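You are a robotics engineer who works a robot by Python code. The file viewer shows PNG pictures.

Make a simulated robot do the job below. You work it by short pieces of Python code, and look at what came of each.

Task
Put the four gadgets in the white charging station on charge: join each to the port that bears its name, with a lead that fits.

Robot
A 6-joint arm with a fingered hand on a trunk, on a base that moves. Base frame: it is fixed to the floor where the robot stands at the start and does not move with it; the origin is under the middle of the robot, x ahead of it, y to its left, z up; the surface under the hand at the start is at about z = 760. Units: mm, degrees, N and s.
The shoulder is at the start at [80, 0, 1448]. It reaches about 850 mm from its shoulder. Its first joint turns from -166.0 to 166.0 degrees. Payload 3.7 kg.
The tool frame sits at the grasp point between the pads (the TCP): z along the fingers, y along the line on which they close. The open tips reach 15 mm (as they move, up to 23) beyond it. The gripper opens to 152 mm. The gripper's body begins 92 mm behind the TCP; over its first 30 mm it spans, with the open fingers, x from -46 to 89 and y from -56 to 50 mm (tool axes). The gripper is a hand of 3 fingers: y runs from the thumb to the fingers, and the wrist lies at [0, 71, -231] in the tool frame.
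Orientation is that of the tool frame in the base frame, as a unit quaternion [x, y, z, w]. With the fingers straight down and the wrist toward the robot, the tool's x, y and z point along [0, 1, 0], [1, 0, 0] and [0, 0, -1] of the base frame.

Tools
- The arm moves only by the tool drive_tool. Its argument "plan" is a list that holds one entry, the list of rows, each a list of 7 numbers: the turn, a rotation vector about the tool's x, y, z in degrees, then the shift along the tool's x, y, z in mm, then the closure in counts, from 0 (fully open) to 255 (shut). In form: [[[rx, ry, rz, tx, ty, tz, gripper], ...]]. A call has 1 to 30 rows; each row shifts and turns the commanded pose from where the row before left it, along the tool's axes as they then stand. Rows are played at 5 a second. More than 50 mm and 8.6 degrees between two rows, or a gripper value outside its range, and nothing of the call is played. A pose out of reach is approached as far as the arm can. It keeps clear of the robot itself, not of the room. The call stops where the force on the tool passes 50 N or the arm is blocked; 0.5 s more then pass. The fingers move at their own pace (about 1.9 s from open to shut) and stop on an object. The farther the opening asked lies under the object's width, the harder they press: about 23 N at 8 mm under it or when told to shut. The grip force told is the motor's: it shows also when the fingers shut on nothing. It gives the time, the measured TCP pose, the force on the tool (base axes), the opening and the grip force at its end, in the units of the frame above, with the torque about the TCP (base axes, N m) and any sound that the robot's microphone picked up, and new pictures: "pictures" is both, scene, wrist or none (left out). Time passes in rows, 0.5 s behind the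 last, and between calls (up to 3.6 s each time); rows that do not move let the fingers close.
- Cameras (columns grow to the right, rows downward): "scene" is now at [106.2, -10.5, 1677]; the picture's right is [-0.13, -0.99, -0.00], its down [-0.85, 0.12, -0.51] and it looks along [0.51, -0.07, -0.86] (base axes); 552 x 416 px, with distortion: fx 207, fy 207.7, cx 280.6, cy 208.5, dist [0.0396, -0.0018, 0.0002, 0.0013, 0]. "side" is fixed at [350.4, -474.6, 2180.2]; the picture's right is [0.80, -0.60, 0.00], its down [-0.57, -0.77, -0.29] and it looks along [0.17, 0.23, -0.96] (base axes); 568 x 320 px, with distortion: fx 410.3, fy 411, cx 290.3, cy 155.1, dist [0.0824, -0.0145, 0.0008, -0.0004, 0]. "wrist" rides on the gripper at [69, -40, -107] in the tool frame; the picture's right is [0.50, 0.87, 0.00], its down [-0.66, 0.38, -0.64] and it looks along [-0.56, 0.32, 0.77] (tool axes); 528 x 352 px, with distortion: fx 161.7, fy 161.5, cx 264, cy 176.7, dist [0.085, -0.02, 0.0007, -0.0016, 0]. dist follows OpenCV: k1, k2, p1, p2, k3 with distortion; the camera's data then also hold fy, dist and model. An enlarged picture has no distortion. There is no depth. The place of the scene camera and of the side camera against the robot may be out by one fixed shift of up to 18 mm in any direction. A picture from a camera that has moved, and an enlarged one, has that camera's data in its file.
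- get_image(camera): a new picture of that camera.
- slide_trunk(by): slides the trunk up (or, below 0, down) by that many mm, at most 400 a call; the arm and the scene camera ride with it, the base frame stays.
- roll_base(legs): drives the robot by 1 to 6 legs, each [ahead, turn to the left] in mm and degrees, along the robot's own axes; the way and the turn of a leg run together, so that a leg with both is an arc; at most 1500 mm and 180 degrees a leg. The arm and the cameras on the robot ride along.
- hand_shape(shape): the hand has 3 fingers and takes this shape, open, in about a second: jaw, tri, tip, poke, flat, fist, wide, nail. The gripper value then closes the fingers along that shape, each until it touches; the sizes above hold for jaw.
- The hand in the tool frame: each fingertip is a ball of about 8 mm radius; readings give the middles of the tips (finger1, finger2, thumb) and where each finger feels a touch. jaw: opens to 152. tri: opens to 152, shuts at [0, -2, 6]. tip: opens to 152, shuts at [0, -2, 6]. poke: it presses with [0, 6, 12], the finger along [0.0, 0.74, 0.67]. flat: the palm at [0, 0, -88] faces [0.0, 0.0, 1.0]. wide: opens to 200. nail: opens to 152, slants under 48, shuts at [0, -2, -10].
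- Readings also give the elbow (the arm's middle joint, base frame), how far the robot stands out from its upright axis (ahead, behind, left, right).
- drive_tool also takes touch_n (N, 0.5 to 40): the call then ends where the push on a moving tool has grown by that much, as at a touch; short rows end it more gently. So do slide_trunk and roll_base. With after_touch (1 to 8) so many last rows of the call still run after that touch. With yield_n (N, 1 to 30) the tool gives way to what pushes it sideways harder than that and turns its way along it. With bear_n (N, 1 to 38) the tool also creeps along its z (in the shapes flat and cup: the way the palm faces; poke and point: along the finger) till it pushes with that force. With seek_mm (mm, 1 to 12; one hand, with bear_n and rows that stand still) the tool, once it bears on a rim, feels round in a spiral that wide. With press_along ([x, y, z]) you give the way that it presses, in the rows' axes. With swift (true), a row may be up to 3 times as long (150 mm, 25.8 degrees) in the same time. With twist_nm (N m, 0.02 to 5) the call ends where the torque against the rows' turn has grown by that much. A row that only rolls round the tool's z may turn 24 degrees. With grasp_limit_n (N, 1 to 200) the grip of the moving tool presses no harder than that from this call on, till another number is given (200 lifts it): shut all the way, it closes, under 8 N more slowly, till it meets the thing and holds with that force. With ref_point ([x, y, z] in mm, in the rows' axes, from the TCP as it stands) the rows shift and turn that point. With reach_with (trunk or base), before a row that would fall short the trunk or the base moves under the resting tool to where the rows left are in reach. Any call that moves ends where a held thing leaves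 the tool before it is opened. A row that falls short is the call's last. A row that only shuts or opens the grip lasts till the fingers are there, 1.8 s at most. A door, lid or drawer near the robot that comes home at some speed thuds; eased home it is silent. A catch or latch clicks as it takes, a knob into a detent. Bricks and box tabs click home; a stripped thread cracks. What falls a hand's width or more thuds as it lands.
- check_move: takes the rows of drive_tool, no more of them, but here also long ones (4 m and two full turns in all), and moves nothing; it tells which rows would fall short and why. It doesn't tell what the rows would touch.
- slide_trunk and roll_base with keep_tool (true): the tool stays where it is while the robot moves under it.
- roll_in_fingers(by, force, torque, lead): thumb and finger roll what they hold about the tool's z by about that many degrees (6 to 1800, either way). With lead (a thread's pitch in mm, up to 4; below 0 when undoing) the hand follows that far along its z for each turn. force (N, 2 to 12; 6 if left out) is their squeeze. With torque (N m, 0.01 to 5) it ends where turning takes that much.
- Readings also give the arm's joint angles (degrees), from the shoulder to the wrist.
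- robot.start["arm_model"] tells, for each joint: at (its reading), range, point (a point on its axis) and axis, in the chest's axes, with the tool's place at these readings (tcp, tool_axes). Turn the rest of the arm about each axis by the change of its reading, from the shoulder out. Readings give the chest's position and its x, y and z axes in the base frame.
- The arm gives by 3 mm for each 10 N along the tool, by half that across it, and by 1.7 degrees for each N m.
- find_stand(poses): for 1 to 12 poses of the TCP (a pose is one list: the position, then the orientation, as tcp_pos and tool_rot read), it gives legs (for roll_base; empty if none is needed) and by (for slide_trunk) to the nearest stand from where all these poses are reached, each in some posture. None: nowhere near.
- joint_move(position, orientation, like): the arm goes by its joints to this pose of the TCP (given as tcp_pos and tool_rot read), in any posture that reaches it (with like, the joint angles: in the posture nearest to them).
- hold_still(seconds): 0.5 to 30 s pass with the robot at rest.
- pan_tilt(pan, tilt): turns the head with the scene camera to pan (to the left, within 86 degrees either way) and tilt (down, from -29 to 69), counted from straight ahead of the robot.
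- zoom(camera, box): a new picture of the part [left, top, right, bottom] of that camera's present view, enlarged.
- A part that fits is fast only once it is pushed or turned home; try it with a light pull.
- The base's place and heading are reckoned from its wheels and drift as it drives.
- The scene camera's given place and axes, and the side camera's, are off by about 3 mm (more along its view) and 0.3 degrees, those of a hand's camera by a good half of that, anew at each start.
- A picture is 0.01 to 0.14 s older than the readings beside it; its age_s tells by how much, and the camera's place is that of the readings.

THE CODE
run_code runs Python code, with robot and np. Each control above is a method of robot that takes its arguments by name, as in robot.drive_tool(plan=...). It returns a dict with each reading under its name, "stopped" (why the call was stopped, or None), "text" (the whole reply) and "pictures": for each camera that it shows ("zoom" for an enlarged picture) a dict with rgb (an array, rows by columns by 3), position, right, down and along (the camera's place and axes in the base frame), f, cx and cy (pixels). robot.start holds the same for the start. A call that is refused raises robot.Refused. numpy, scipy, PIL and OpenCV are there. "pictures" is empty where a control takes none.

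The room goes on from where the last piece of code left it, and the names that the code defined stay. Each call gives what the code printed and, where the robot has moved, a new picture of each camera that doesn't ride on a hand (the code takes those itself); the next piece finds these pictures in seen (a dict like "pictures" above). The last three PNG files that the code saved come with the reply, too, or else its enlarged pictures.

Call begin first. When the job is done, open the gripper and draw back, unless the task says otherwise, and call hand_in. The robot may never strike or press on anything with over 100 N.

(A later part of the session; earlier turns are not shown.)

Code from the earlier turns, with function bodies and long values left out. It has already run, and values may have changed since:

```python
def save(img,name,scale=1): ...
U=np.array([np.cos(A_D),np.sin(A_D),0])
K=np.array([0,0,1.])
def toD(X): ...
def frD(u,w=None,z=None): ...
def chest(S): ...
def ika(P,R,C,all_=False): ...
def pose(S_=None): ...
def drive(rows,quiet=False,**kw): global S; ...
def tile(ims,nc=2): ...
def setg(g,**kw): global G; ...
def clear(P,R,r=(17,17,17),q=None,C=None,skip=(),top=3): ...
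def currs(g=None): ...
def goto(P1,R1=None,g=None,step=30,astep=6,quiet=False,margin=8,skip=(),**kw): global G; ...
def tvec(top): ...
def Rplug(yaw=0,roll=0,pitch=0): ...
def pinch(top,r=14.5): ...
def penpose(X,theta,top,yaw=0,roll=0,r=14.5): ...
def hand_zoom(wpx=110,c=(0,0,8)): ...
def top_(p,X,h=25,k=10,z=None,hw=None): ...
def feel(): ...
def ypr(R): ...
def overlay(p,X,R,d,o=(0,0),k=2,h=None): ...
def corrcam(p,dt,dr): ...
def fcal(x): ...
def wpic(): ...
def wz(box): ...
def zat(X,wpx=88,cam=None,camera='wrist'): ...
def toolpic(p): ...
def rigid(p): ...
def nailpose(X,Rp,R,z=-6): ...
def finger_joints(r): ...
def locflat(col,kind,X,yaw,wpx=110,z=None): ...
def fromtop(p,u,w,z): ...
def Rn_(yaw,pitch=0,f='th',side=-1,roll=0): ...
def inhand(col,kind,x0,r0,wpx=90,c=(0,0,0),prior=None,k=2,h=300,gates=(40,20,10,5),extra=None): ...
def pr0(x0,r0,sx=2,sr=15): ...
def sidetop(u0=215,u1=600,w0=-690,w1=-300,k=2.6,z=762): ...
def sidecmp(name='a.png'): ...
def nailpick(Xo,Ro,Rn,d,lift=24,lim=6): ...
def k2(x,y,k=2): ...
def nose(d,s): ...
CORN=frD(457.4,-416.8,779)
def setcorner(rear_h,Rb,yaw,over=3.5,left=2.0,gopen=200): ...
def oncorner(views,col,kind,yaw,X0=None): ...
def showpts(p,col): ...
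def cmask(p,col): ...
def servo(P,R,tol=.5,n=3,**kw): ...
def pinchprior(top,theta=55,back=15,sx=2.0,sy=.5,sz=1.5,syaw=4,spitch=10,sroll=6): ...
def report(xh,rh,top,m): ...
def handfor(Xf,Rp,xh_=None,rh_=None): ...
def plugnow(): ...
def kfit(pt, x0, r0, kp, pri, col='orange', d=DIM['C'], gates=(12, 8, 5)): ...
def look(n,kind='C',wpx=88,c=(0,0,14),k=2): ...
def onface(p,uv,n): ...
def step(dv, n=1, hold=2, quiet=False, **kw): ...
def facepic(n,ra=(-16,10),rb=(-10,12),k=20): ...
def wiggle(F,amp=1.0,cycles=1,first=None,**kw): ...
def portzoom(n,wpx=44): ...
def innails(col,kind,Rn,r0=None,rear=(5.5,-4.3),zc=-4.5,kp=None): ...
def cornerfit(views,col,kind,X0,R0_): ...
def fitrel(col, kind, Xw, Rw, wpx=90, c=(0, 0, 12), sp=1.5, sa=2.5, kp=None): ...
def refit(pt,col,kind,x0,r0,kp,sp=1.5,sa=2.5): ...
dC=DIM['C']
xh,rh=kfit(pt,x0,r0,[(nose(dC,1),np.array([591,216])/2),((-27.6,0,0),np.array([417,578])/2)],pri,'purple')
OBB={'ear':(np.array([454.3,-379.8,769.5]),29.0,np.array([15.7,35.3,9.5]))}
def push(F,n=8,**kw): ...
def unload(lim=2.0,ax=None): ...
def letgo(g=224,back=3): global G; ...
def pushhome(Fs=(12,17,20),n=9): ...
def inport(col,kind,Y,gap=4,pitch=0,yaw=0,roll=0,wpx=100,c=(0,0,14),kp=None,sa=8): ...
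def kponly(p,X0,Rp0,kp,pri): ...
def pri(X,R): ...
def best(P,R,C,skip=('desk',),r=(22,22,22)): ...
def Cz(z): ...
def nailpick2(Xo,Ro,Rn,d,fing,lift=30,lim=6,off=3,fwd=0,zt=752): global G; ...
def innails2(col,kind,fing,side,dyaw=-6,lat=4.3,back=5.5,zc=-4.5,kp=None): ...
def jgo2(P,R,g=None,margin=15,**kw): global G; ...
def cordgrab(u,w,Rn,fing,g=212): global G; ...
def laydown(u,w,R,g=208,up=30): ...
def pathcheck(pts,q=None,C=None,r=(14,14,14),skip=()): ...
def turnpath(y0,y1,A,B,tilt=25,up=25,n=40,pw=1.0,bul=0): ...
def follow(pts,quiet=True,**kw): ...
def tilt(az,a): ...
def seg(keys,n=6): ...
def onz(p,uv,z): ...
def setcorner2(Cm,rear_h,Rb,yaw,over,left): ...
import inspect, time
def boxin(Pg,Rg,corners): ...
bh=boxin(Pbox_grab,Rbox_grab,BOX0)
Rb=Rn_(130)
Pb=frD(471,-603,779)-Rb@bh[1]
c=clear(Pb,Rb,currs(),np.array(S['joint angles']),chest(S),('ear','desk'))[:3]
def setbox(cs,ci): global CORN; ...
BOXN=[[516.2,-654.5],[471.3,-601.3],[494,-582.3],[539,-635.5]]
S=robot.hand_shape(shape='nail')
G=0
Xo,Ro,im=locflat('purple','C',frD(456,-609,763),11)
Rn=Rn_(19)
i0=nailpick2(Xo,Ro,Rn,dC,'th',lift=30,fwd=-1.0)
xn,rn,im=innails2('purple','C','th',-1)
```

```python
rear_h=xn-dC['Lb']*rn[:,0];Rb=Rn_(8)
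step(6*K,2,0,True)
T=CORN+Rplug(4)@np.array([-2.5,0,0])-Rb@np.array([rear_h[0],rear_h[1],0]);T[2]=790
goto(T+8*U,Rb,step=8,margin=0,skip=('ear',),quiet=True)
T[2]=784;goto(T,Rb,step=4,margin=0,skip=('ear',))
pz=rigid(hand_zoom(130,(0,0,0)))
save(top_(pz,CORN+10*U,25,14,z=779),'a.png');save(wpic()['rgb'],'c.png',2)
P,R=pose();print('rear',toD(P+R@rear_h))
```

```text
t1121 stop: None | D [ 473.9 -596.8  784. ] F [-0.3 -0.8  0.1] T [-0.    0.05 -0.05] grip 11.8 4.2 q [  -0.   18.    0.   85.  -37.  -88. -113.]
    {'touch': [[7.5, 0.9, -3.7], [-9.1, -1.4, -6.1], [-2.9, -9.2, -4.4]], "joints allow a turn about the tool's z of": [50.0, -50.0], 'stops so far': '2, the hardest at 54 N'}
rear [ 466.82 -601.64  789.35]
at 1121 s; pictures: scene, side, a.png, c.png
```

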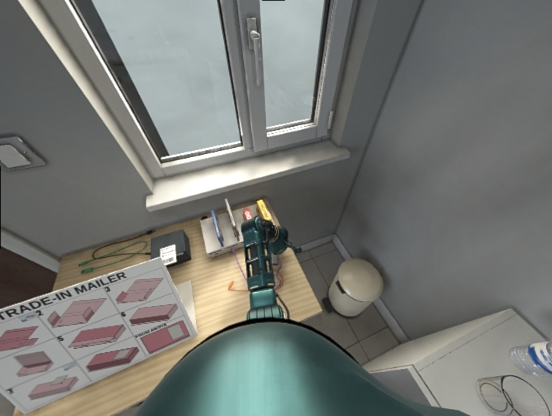

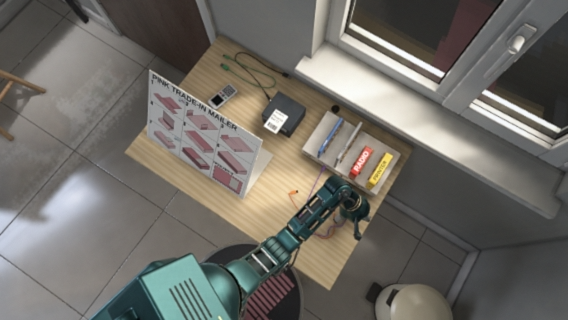

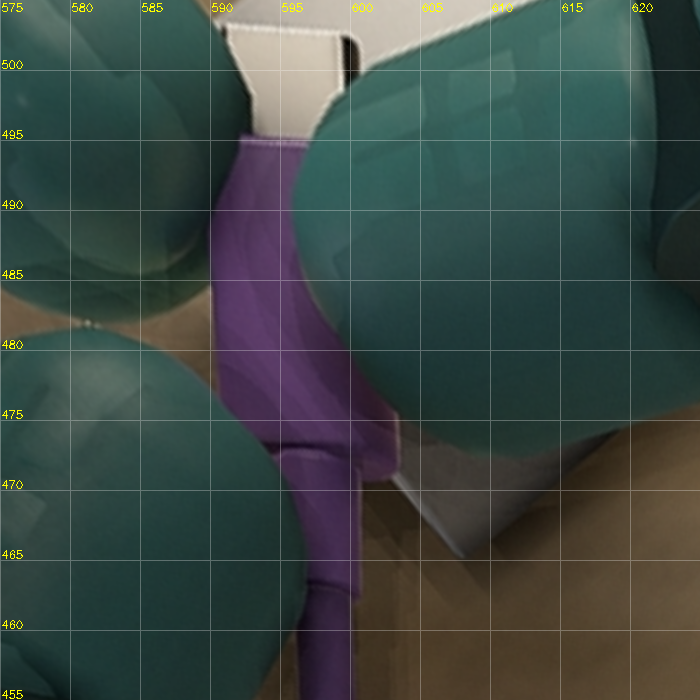

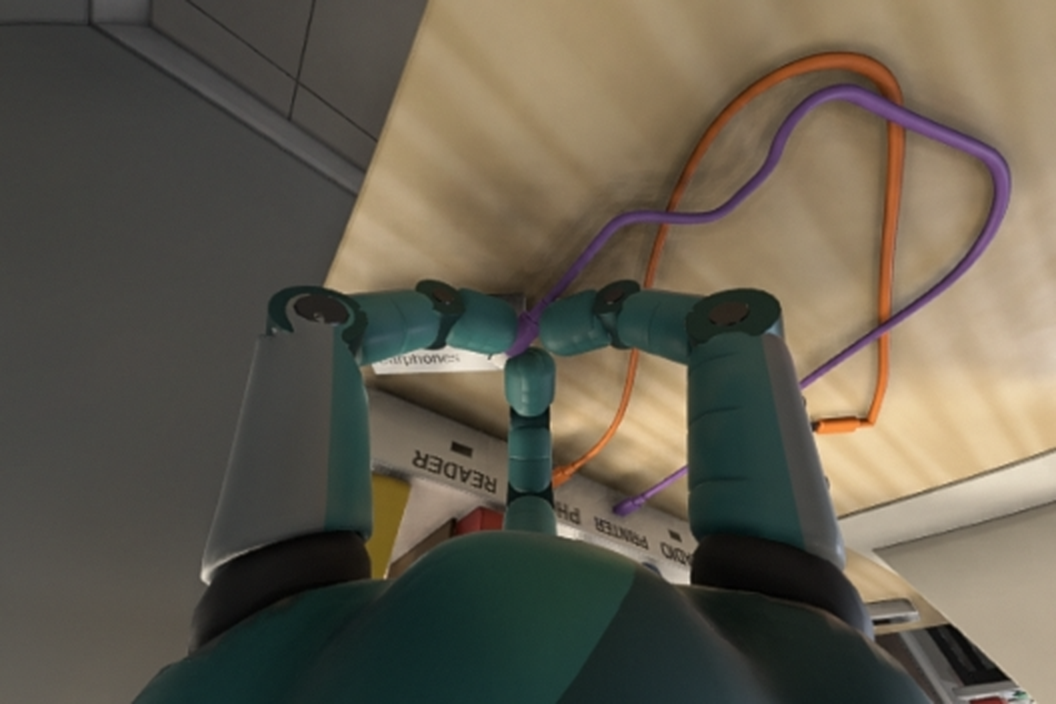

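```python
def lift_to(p,X,z):
    c=p['position'];return c+(X-c)*(z-c[2])/(X[2]-c[2])
Cm=lift_to(pz,frD(465.2,-608,779),760);print('corner',toD(Cm))
P,R=pose();re=P+R@rear_h;f=(R@rn)[:,0];f[2]=0;f/=np.linalg.norm(f);print('plug yaw',ypr(R@rn))
dv=Cm-2.5*f-re;dv[2]=0;print(toD(dv))
step(dv,2,2,True)
step(-9*K,14,0,touch_n=1.2);feel()
z1=hand_zoom(110,(0,0,0))
setg(228,grasp_limit_n=200);drive([[0,0,0,0,0,0,G]]*4,True);feel()
z2=rigid(hand_zoom(110,(0,0,0)))
save(tile([z1['rgb'],z2['rgb']]),'a.png')
```

```text
corner [ 473.88 -601.58  760.  ]
plug yaw [ 4.41 -6.18 -2.68]
[ 4.56 -0.14  0.  ]
t1125 stop: stopped in row 9: the force on the tool changed by as much as was asked; the commanded pose now lies on the row's line, as far along as the tool got | D [ 478.9 -596.9  779.9] F [ 0.  -0.2  1. ] T [ 0.02  0.02 -0.01] grip 11.8 4.4 q [  -0.   19.    0.   83.  -37.  -88. -112.]
    {'touch': [[8.5, 1.3, -4.5], [-8.8, -0.8, -5.5], [-2.8, -8.7, -5.0]], "joints allow a turn about the tool's z of": [50.0, -50.0], 'stops so far': '2, the hardest at 54 N', 'stopped in row 9': "the force on the tool changed by as much as was asked; the commanded pose now lies on the row's line, as far along as the tool got"}
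tips [[11.9, 6.9, -10.5], [-10.3, 5.5, -10.0], [0.2, -15.4, -10.6]] touch [[8.5, 1.3, -4.5], [-8.8, -0.8, -5.5], [-2.8, -8.7, -5.0]]
  tipsD [[466.1, -591.7, 790.4], [488.3, -590.0, 789.9], [480.8, -612.2, 790.5]]  touchD [[470.3, -596.8, 784.4], [487.7, -596.5, 785.4], [482.8, -605.1, 784.9]]
tips [[13.9, 8.7, -10.2], [-14.2, 8.6, -10.6], [0.7, -16.9, -10.2]] touch None
  tipsD [[464.0, -590.3, 789.7], [491.8, -586.5, 790.1], [480.6, -613.8, 789.7]]  touchD []
at 1127 s; pictures: scene, side, a.png
```

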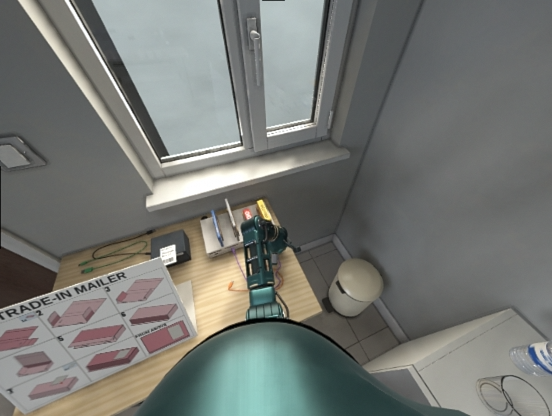

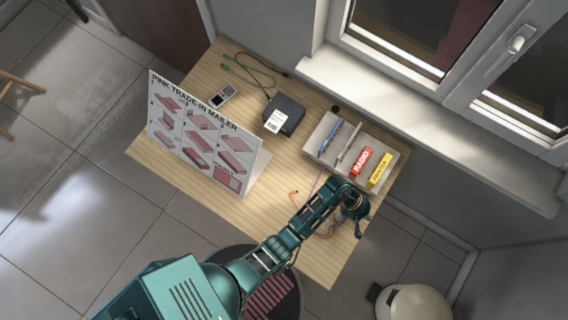

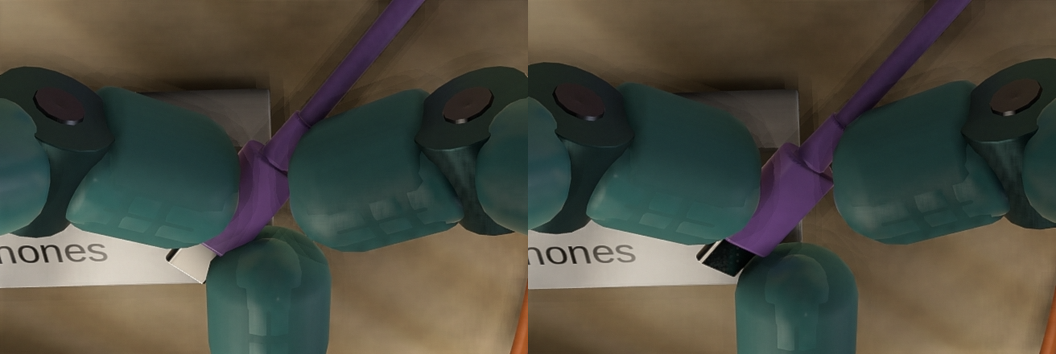

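```python
setg(216);drive([[0,0,0,0,0,0,G]]*4,True);feel()
z3=rigid(hand_zoom(110,(0,0,0)))
save(tile([z2['rgb'],z3['rgb']]),'a.png')
save(top_(z3,Cm+10*U,22,14,z=782),'b.png')
```

```text
tips [[16.3, 9.9, -10.0], [-17.0, 10.4, -8.5], [0.2, -19.9, -9.2]] touch None
  tipsD [[461.5, -589.4, 789.5], [494.4, -584.3, 788.0], [481.5, -616.7, 788.7]]  touchD []
at 1128 s; pictures: scene, side, a.png, b.png
```

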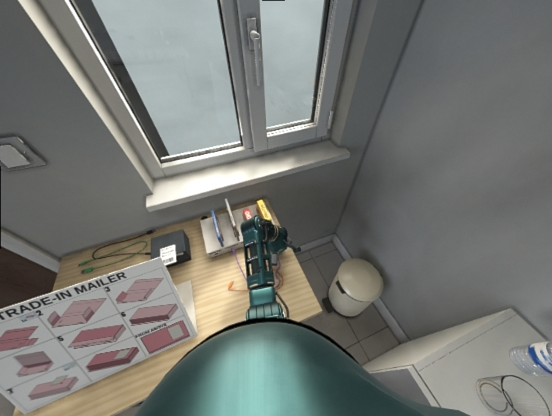

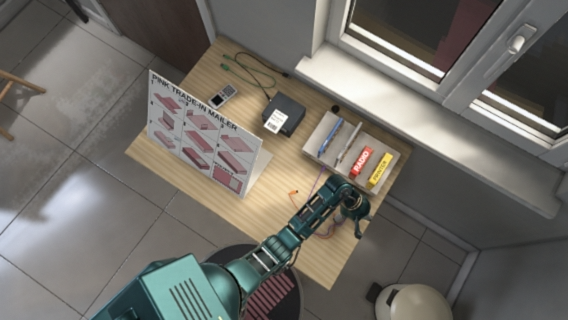

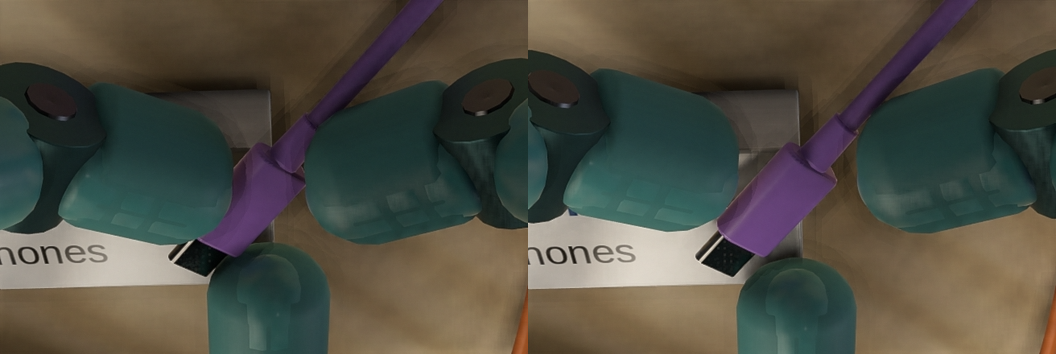

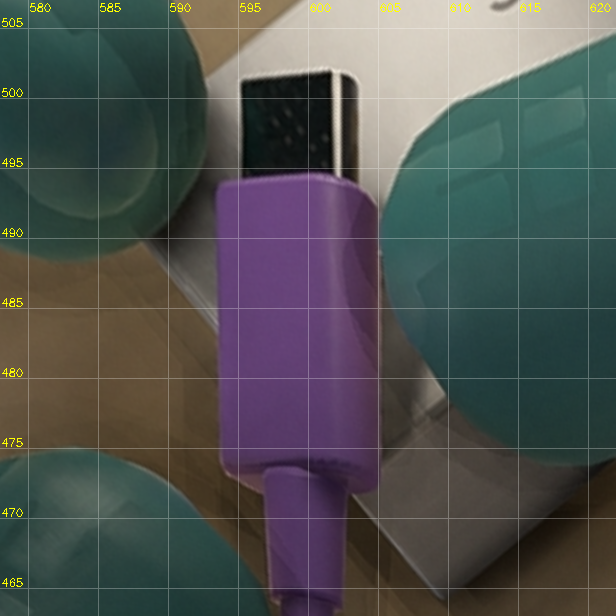

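```python
setg(200);drive([[0,0,0,0,0,0,G]]*2,True)
z4=rigid(hand_zoom(110,(0,0,0)))
step(10*K,4,0,True);step(20*K,3,1,True)
z5=rigid(zat(Cm+8*U+22*K,80))
CORN=Cm.copy();CORN[2]=779
Xc,Rc,off,im=cornerfit([z4,z5],'purple','C',frD(491,-600,782.5),Rplug(1))
save(im,'a.png')
step(60*K,3,0,True)
S=robot.hand_shape(shape='tip');G=0;setg(205)
jgo2(*penpose(frD(440,-600,850),58,'th',0,r=22))
save(wpic()['rgb'],'c.png',2)
```

```text
fit D [ 491.3 -600.4  784.8] ypr [-3.1 10.7 -9.6] n [185, 221] cost 7.8 sd [0.64 0.76 0.96 3.21 2.53 1.49] {} off mm [[0.1, 0.2], [-0.1, -0.3]]
corner in plug frame (from rear): [ 0.52 -1.66 -2.78]
via [] (36.8, 'printer', 'f2')
t1145 stop: None | D [ 440.7 -600.2  862. ] F [ 0.6 -0.   0. ] T [0.03 0.01 0.01] grip 29.1 0.1 q [ 36. -16.   0. 104. -78.  48. -99.]
    {"joints allow a turn about the tool's z of": [40.0, 0.0], 'stops so far': '2, the hardest at 54 N'}
at 1145 s; pictures: scene, side, a.png, c.png
```

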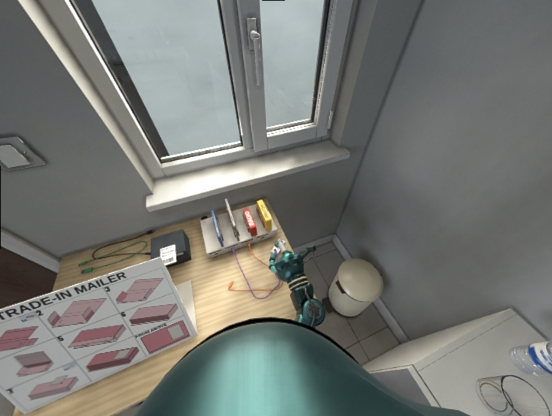

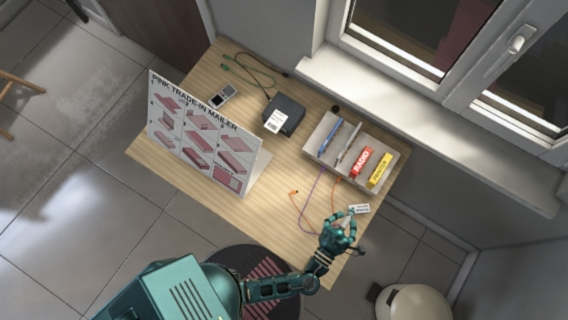

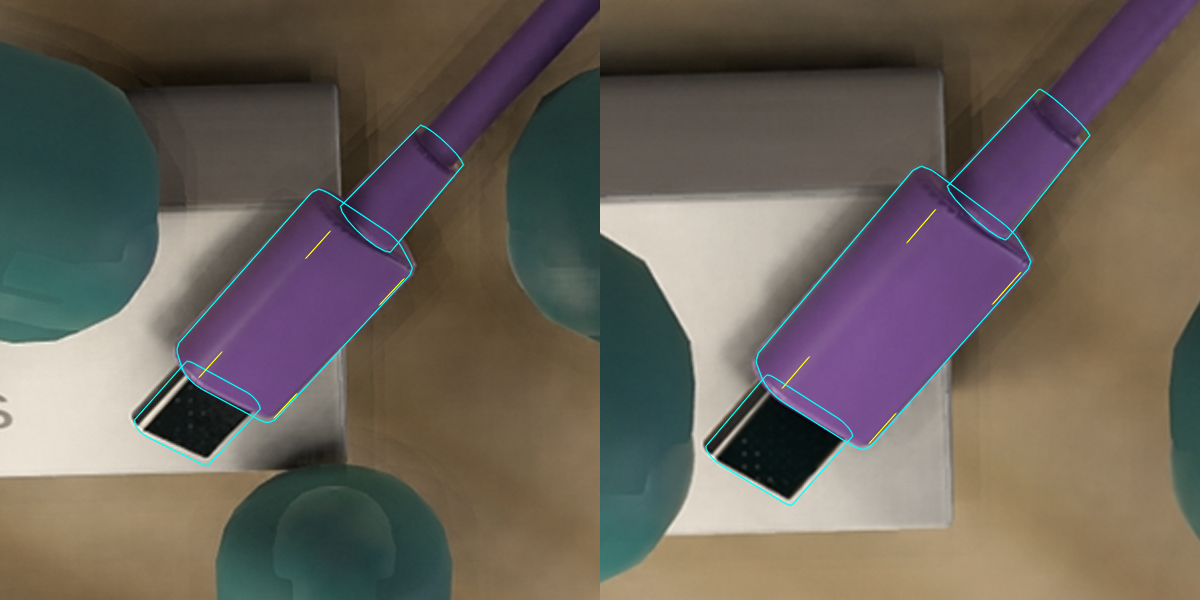

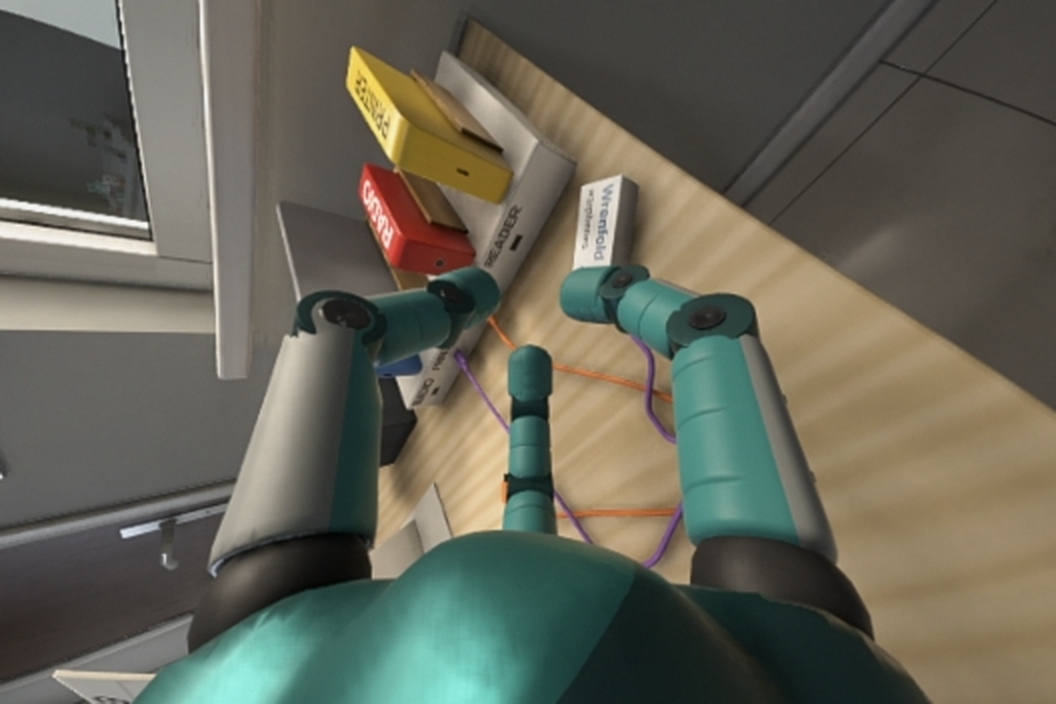

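```python
Pq,Rq=penpose(frD(430,-590,860),58,'th',0,r=22)
print([(q.round(),round(m)) for q,m in ika(Pq,Rq,chest(S))])
jgo2(Pq,Rq,q=[36,-10,0,95,107,-55,75])
print(S['chest position'])
Pq,Rq=penpose(frD(452,-600,812),55,'th',-2,r=22)
goto(Pq,Rq,step=15,margin=0,skip=('ear',))
p1=rigid(zat(Xc-9*Rc[:,0],90));save(overlay(p1,Xc,Rc,dC,(0,0),2),'a.png');save(wpic()['rgb'],'c.png',2)
```

```text
[(array([ 36., -18.,   0., 109., 100., -48.,  83.]), 38), (array([ 36., -18.,   0., 109., -80.,  48., -97.]), 7)]
via [] (41.3, 'desk', 'f2')
t1160 stop: None | D [ 430.4 -590.2  872. ] F [ 0.  -1.1  0.2] T [-0.01  0.01  0.03] grip 29.1 0.1 q [ 36. -18.   0. 108. 100. -48.  84.]
    {"joints allow a turn about the tool's z of": [20.0, -270.0], 'stops so far': '2, the hardest at 54 N'}
[142.9, -411.7, 1302.5]
t1161 stop: None | D [ 454.2 -602.1  823.1] F [-0.2  0.1 -0.2] T [0. 0. 0.] grip 29.1 0.0 q [ 31. -14.   0.  97. 106. -42.  74.]
    {"joints allow a turn about the tool's z of": [100.0, -360.0], 'stops so far': '2, the hardest at 54 N'}
at 1161 s; pictures: scene, side, a.png, c.png
```

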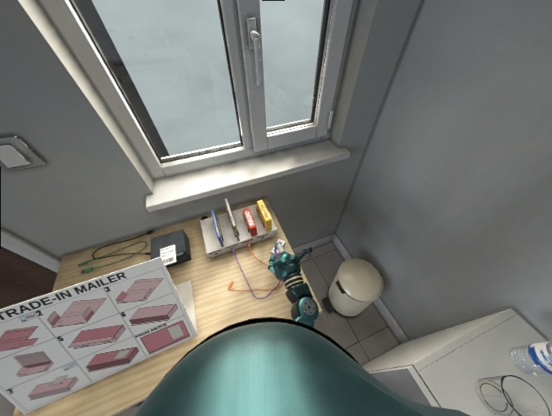

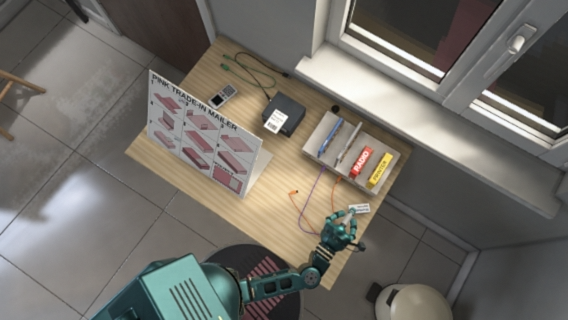

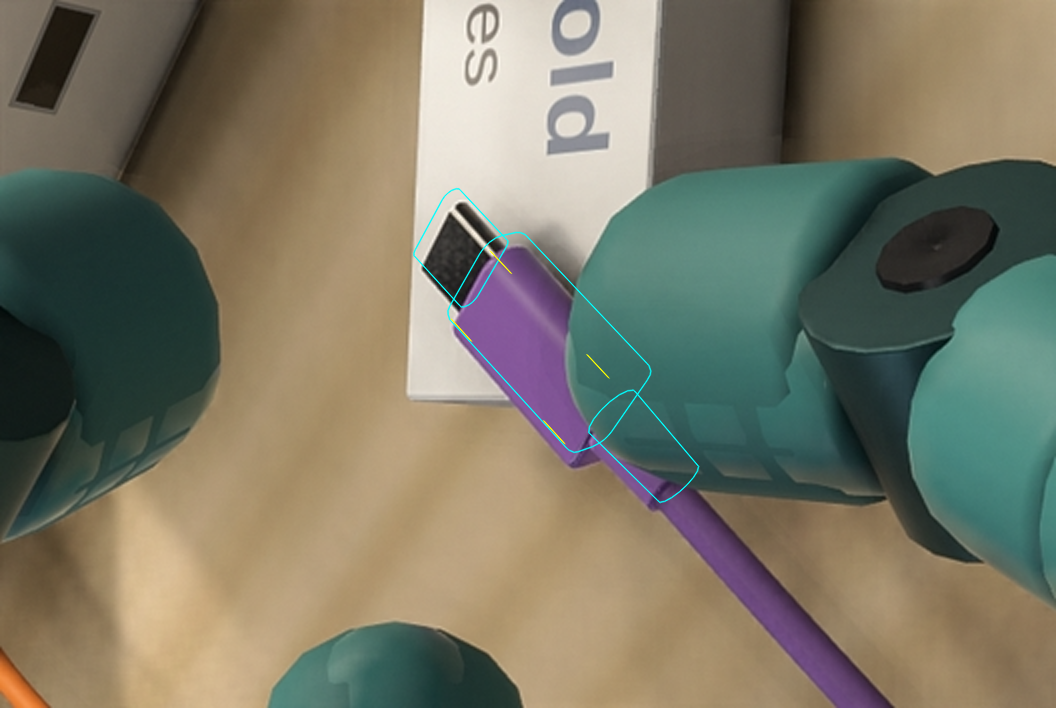

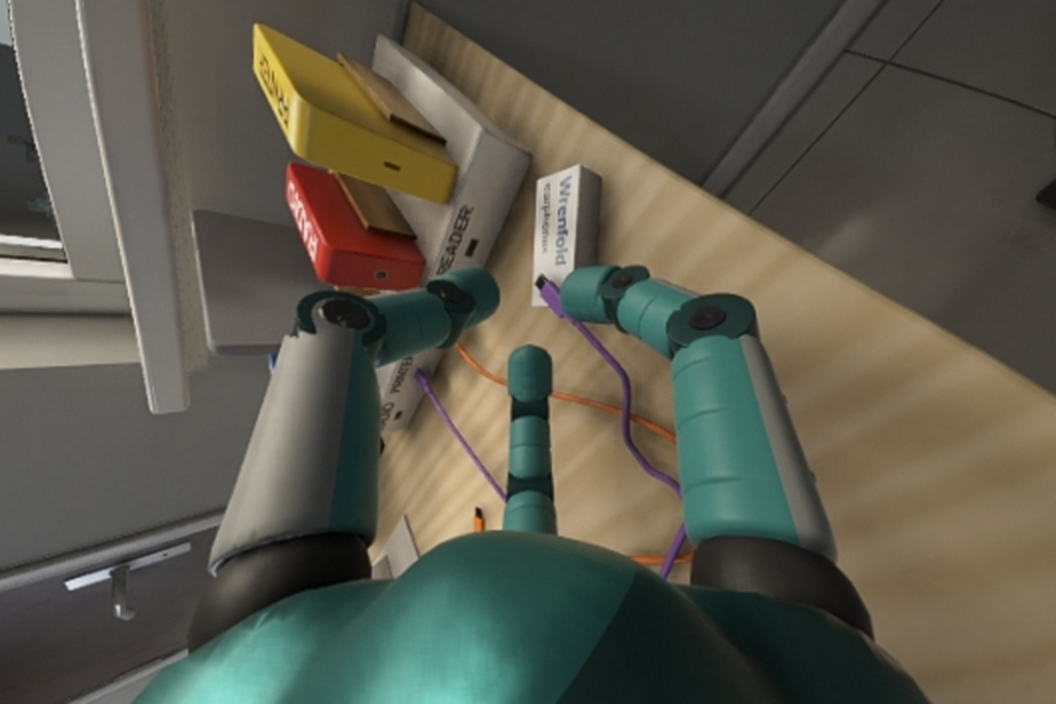

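```python
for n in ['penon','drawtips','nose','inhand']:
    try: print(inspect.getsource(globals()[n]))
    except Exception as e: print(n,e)
print(xh,rh, dC)
for r_ in (11,12,13,14.5): print(r_,rh.T@(pinch('f1',r_)-xh),rh.T@(np.array([0,0,6])+r_*tvec('f1')-xh))
Xc,Rc,off,im=cornerfit([z4,z5,p1],'purple','C',Xc,Rc);save(im,'a.png')
import sys,linecache
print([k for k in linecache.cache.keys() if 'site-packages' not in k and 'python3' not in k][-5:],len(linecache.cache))
```

```text
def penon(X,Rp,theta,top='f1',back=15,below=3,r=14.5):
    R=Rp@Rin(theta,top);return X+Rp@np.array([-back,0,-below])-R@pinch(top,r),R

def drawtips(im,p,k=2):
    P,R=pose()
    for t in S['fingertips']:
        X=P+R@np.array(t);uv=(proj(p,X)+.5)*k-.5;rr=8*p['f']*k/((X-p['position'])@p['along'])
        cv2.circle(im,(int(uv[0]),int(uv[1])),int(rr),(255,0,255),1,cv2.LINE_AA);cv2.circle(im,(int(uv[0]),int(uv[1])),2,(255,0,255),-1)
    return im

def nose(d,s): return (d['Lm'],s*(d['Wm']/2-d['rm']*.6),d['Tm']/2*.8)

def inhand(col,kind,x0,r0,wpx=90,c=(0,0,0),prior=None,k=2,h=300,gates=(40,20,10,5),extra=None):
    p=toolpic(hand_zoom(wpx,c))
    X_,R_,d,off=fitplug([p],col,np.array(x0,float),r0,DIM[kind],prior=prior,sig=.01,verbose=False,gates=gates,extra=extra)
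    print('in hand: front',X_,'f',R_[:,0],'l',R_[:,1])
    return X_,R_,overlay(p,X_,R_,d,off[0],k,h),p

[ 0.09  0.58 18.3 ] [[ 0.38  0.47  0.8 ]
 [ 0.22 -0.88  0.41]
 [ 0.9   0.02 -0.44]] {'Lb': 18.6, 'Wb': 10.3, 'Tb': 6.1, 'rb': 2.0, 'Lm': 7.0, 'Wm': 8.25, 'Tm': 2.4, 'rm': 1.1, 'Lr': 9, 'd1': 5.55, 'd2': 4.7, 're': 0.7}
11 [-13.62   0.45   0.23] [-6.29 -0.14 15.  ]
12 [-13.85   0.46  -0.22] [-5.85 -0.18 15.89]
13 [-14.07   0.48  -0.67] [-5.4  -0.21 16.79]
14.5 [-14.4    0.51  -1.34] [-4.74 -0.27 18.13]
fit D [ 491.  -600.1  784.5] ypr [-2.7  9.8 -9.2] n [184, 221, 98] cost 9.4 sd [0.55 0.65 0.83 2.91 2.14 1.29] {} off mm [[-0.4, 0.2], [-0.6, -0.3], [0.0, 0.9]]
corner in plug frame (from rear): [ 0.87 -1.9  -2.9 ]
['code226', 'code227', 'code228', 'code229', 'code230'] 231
at 1161 s; pictures: a.png
```

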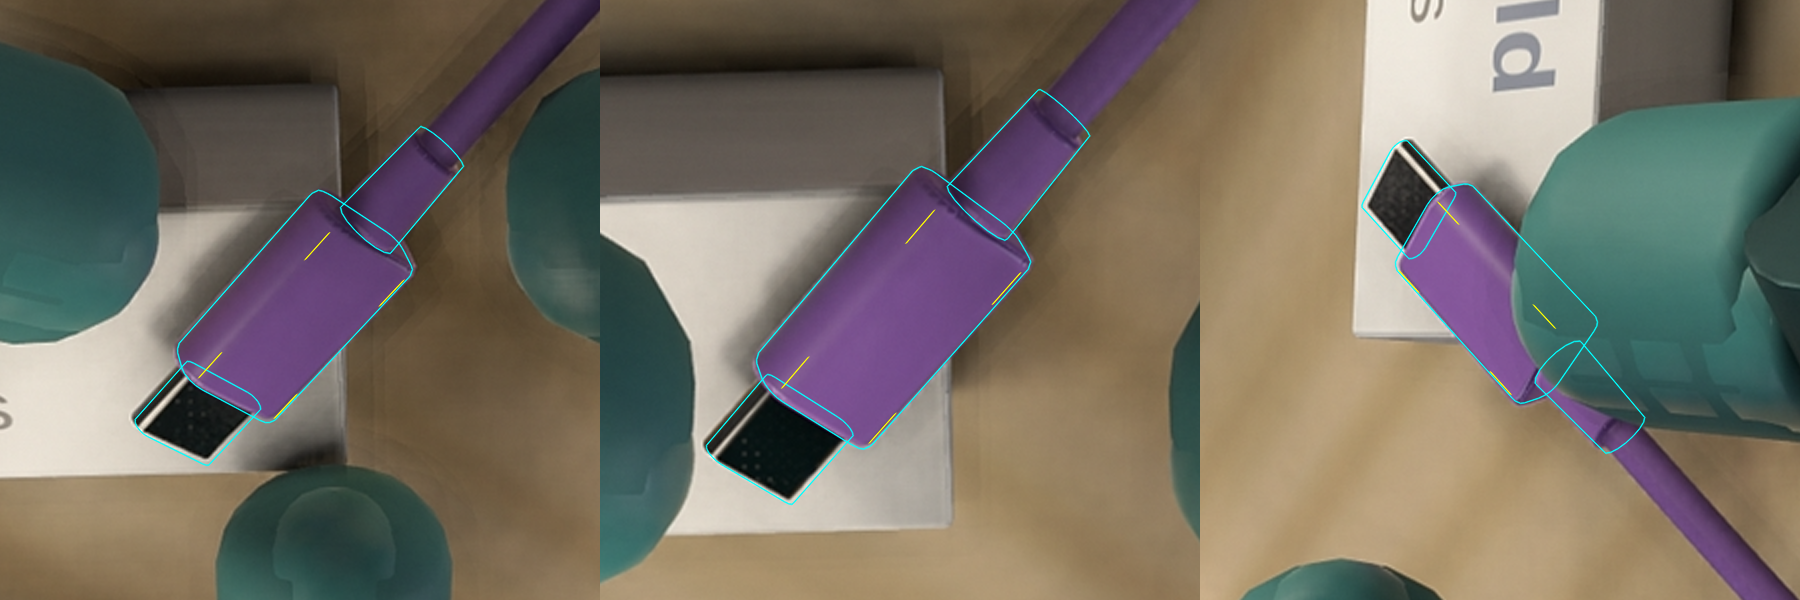

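```python
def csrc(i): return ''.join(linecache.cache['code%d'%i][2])
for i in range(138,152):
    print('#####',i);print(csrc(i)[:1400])
```

```text
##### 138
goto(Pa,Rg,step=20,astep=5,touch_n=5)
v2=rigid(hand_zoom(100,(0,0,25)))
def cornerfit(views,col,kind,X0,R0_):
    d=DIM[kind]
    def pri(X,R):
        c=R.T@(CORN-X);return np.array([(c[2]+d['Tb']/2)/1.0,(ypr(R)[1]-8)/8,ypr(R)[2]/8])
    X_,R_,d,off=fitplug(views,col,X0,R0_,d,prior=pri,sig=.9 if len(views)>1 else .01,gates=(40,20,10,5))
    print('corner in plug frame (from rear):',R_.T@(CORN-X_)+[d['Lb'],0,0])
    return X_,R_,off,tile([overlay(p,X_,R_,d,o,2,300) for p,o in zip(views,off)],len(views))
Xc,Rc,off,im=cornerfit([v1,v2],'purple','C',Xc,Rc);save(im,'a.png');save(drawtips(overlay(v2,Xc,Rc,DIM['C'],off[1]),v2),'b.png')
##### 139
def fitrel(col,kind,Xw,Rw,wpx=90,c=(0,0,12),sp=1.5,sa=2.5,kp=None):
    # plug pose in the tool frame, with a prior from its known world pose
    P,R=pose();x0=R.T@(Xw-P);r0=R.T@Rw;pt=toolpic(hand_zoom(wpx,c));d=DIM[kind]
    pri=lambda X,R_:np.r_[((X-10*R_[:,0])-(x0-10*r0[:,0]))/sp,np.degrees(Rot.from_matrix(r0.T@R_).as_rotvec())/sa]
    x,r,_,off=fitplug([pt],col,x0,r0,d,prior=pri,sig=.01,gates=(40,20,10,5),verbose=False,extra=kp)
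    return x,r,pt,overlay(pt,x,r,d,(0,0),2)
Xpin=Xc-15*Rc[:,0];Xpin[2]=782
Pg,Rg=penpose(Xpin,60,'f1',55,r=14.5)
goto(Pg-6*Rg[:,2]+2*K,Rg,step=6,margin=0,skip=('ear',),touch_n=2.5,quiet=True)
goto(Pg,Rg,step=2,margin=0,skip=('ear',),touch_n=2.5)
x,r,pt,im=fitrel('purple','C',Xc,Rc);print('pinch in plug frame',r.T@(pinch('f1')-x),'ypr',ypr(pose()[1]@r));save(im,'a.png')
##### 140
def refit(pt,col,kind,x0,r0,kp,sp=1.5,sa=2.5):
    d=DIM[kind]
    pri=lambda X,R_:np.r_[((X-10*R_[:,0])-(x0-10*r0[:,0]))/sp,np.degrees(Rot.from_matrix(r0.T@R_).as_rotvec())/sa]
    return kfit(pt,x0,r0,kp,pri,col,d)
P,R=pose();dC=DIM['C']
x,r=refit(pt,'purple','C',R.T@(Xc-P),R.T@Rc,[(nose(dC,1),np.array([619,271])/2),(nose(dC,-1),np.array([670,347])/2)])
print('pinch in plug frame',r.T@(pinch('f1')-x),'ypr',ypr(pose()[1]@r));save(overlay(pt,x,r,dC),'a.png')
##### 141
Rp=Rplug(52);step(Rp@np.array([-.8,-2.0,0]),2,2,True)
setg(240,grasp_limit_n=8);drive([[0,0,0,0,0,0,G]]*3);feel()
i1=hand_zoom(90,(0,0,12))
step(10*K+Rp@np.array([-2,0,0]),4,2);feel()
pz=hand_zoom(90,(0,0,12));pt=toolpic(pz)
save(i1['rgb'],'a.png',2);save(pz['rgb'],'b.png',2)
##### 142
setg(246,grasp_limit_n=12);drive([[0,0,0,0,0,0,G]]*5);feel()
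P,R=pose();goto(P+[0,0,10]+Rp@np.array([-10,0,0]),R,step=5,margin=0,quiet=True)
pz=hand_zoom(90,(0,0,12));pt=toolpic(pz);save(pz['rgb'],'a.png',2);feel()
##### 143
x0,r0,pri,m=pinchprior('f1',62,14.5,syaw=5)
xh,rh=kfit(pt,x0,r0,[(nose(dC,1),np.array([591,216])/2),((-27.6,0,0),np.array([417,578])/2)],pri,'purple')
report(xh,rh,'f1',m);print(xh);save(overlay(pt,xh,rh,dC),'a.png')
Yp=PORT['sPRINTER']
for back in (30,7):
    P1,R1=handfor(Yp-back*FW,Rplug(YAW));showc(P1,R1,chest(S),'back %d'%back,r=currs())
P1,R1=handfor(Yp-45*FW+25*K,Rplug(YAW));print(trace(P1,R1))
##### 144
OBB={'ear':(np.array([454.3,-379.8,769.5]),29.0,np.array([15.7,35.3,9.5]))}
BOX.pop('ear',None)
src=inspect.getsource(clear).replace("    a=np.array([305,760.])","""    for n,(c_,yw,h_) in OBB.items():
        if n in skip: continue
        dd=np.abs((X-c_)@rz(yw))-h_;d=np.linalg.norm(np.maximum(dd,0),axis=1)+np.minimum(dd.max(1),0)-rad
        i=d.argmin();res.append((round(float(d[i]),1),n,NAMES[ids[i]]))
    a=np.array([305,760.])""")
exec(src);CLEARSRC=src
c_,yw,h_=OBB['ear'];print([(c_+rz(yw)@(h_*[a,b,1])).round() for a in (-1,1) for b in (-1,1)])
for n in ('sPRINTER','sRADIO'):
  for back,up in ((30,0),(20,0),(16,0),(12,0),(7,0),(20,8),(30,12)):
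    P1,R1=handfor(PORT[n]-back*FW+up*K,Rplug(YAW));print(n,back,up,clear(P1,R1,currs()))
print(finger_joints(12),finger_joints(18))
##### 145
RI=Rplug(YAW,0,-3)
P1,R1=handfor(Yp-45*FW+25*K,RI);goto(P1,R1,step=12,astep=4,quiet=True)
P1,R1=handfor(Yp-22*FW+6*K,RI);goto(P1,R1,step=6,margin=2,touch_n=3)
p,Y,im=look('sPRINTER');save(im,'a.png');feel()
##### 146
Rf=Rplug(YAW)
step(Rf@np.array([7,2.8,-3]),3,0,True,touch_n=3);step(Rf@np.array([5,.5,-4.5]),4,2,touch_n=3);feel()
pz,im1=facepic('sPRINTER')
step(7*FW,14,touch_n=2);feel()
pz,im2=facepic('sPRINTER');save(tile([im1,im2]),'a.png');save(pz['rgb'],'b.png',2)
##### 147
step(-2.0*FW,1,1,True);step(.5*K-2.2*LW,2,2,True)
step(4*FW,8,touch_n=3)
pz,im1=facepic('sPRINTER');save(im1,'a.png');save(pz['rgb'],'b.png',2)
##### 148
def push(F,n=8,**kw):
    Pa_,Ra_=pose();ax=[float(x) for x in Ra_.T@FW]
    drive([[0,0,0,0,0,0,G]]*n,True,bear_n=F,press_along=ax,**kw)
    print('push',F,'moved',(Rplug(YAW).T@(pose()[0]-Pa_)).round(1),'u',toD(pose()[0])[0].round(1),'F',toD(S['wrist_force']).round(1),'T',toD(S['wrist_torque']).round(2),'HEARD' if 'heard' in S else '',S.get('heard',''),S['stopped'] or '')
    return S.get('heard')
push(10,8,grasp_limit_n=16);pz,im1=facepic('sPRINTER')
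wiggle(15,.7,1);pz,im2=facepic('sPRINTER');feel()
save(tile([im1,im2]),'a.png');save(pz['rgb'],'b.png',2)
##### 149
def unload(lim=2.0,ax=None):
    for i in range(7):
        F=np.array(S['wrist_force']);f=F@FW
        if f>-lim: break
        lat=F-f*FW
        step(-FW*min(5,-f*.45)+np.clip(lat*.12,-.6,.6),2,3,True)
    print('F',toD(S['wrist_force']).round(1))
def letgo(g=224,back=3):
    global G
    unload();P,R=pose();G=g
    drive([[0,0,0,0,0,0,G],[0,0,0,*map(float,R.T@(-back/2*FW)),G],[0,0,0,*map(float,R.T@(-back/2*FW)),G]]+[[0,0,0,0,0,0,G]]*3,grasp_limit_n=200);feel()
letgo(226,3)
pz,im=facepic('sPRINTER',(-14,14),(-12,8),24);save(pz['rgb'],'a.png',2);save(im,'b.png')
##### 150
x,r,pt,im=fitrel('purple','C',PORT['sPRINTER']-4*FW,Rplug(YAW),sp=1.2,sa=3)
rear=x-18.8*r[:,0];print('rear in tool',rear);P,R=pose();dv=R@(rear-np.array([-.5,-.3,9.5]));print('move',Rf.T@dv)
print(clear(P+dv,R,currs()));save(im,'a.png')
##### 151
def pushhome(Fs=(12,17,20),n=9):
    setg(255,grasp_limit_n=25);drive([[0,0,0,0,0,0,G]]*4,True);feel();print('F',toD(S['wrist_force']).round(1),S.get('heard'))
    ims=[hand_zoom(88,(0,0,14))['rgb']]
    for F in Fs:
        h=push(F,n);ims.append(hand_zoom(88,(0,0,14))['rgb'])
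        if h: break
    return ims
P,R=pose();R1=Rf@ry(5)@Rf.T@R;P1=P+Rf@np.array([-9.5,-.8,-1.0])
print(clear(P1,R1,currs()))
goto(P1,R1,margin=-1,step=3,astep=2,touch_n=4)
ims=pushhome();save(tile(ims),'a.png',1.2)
at 1161 s; pictures: none, as the robot has not moved
```

```python
Xpin=Xc-15.5*Rc[:,0];Xpin[2]=782.3
Pg,Rg=penpose(Xpin,60,'th',-3,r=14.5)
goto(Pg-20*Rg[:,2]+6*K,Rg,step=8,margin=0,skip=('ear',),touch_n=2.5,quiet=True)
goto(Pg-6*Rg[:,2]+2*K,Rg,step=6,margin=0,skip=('ear',),touch_n=2.5,quiet=True)
goto(Pg,Rg,step=2,margin=0,skip=('ear',),touch_n=2.5)
x,r,pt,im=fitrel('purple','C',Xc,Rc);print('pinch in plug frame',r.T@(pinch('th')-x),'ypr',ypr(pose()[1]@r));save(im,'a.png');feel()
```

```text
t1164 stop: None | D [ 473.3 -599.5  792.4] F [-0.1  0.3  0.6] T [0.   0.01 0.04] grip 29.1 0.1 q [ 28.  -9.   0.  81. 126. -46.  51.]
    {"joints allow a turn about the tool's z of": [30.0, -290.0], 'stops so far': '2, the hardest at 54 N'}
pinch in plug frame [-16.42  -3.     0.16] ypr [ -3.64   8.68 -10.77]
tips [[20.6, 10.6, 5.8], [-19.5, 11.1, 6.8], [-0.3, -23.1, 5.7]] touch None
  tipsD [[471.9, -620.1, 780.3], [474.7, -580.0, 779.5], [489.7, -600.2, 809.6]]  touchD []
at 1165 s; pictures: scene, side, a.png
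```

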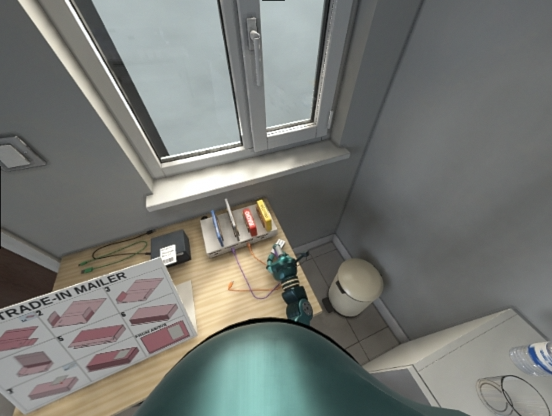

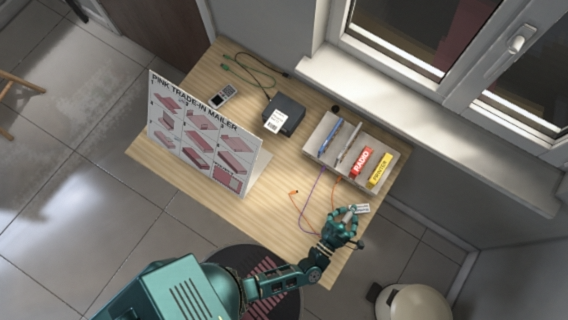

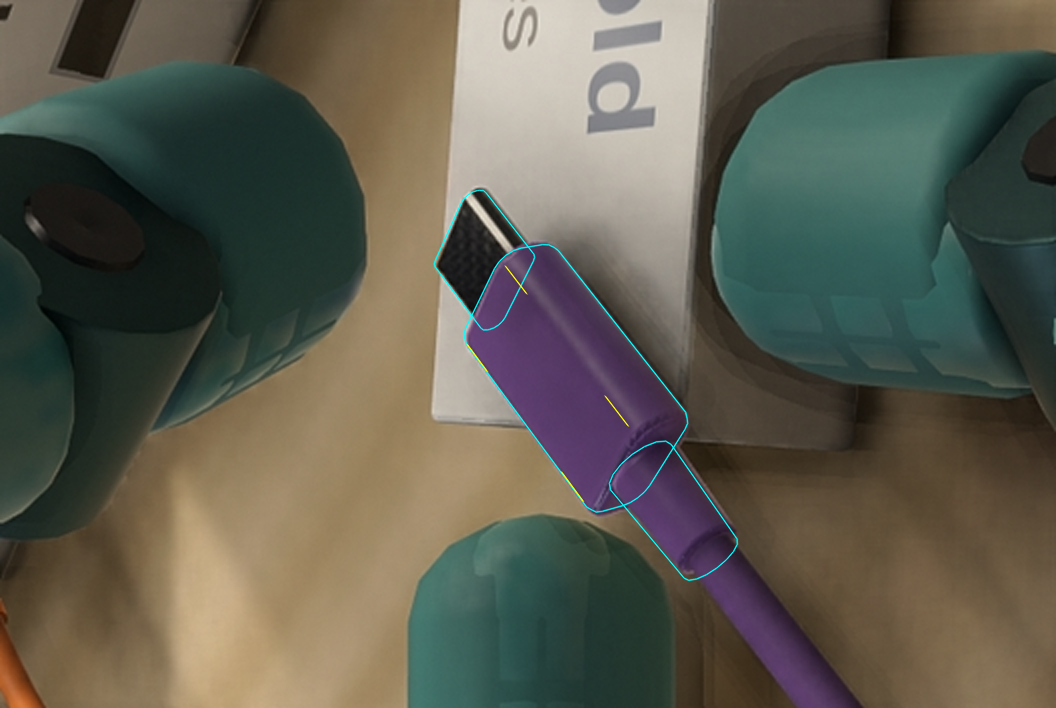

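```python
pr=rigid(hand_zoom(90,(0,0,12)))
def ray_to(p,uv,z):
    return onz(p,uv,z)
for nm,uv,z in (('Dtop',(432,417),779),('Bbot',(851,446),760),('Btop',(689,436),779),('far top1',(461,0),779),('near top',(714,0),779),('near bot',(892,0),760)):
    print(nm,toD(onz(pr,(np.array(uv)+.5)/2-.5,z)).round(1))
print(toD(CORN),toD(Xc),toD(pose()[0]+pose()[1]@x))
```

```text
Dtop [ 497.1 -580.   779. ]
Bbot [ 473.7 -599.5  760. ]
Btop [ 473.3 -599.6  779. ]
far top1 [ 519.7 -607.   779. ]
near top [ 494.4 -623.4  779. ]
near bot [ 496.1 -626.9  760. ]
[ 473.88 -601.58  779.  ] [ 491.   -600.07  784.54] [ 491.38 -597.72  784.9 ]
at 1165 s; pictures: 1544_zoom.png
```

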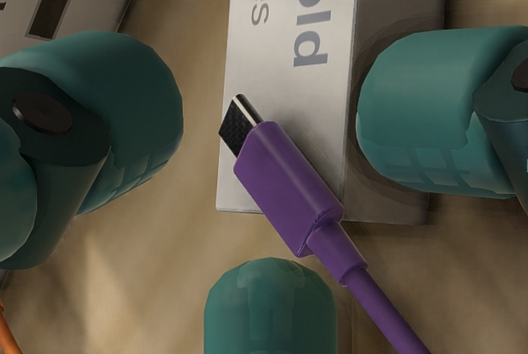

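```python
Rp=Rplug(-3);step(Rp@np.array([.7,2.5,-.3]),2,2,True)
setg(240,grasp_limit_n=8);drive([[0,0,0,0,0,0,G]]*3);feel()
i1=hand_zoom(90,(0,0,12))
step(10*K+Rp@np.array([-2,0,0]),4,2);feel()
pz=hand_zoom(90,(0,0,12));pt=toolpic(pz)
save(i1['rgb'],'a.png',2);save(pz['rgb'],'b.png',2)
```

```text
t1168 stop: None | D [ 473.2 -597.9  792.3] F [-0.1  0.3  0.2] T [-0.    0.02  0.04] grip 12.0 7.8 q [ 27. -10.   0.  81. 126. -45.  51.]
    {'mean force': [-0.11, -0.01, -0.13], 'touch': [[6.2, 6.2, 5.3], [-4.4, 4.9, 4.8], [0.6, -1.1, 7.5]], "joints allow a turn about the tool's z of": [30.0, -290.0], 'stops so far': '2, the hardest at 54 N'}
tips [[10.4, 6.8, 5.6], [-9.7, 6.2, 4.9], [0.4, -6.4, 2.8]] touch [[6.2, 6.2, 5.3], [-4.4, 4.9, 4.8], [0.6, -1.1, 7.5]]
  tipsD [[474.1, -608.4, 783.7], [474.9, -588.3, 784.4], [478.7, -598.6, 796.5]]  touchD [[474.3, -604.2, 784.3], [475.1, -593.6, 785.6], [480.2, -598.9, 789.5]]
t1169 stop: None | D [ 471.2 -596.8  800.9] F [-0.1  0.4 -0.2] T [-0.01 -0.01 -0.03] grip 12.0 8.3 q [ 28. -11.   0.  85. 124. -44.  54.]
    {'mean force': [0.17, -0.07, -0.02], 'touch': [[5.5, 5.9, 4.9], [-5.2, 3.9, 4.8], [1.2, -0.9, 7.3]], "joints allow a turn about the tool's z of": [30.0, -290.0], 'stops so far': '2, the hardest at 54 N'}
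tips [[10.4, 6.8, 5.6], [-9.7, 6.2, 4.9], [0.4, -6.4, 2.8]] touch [[5.5, 5.9, 4.9], [-5.2, 3.9, 4.8], [1.2, -0.9, 7.3]]
  tipsD [[472.1, -607.4, 792.3], [472.9, -587.3, 793.0], [476.8, -597.5, 805.1]]  touchD [[472.2, -602.5, 793.4], [473.7, -591.8, 795.1], [477.9, -598.4, 798.1]]
at 1169 s; pictures: scene, side, a.png, b.png
```

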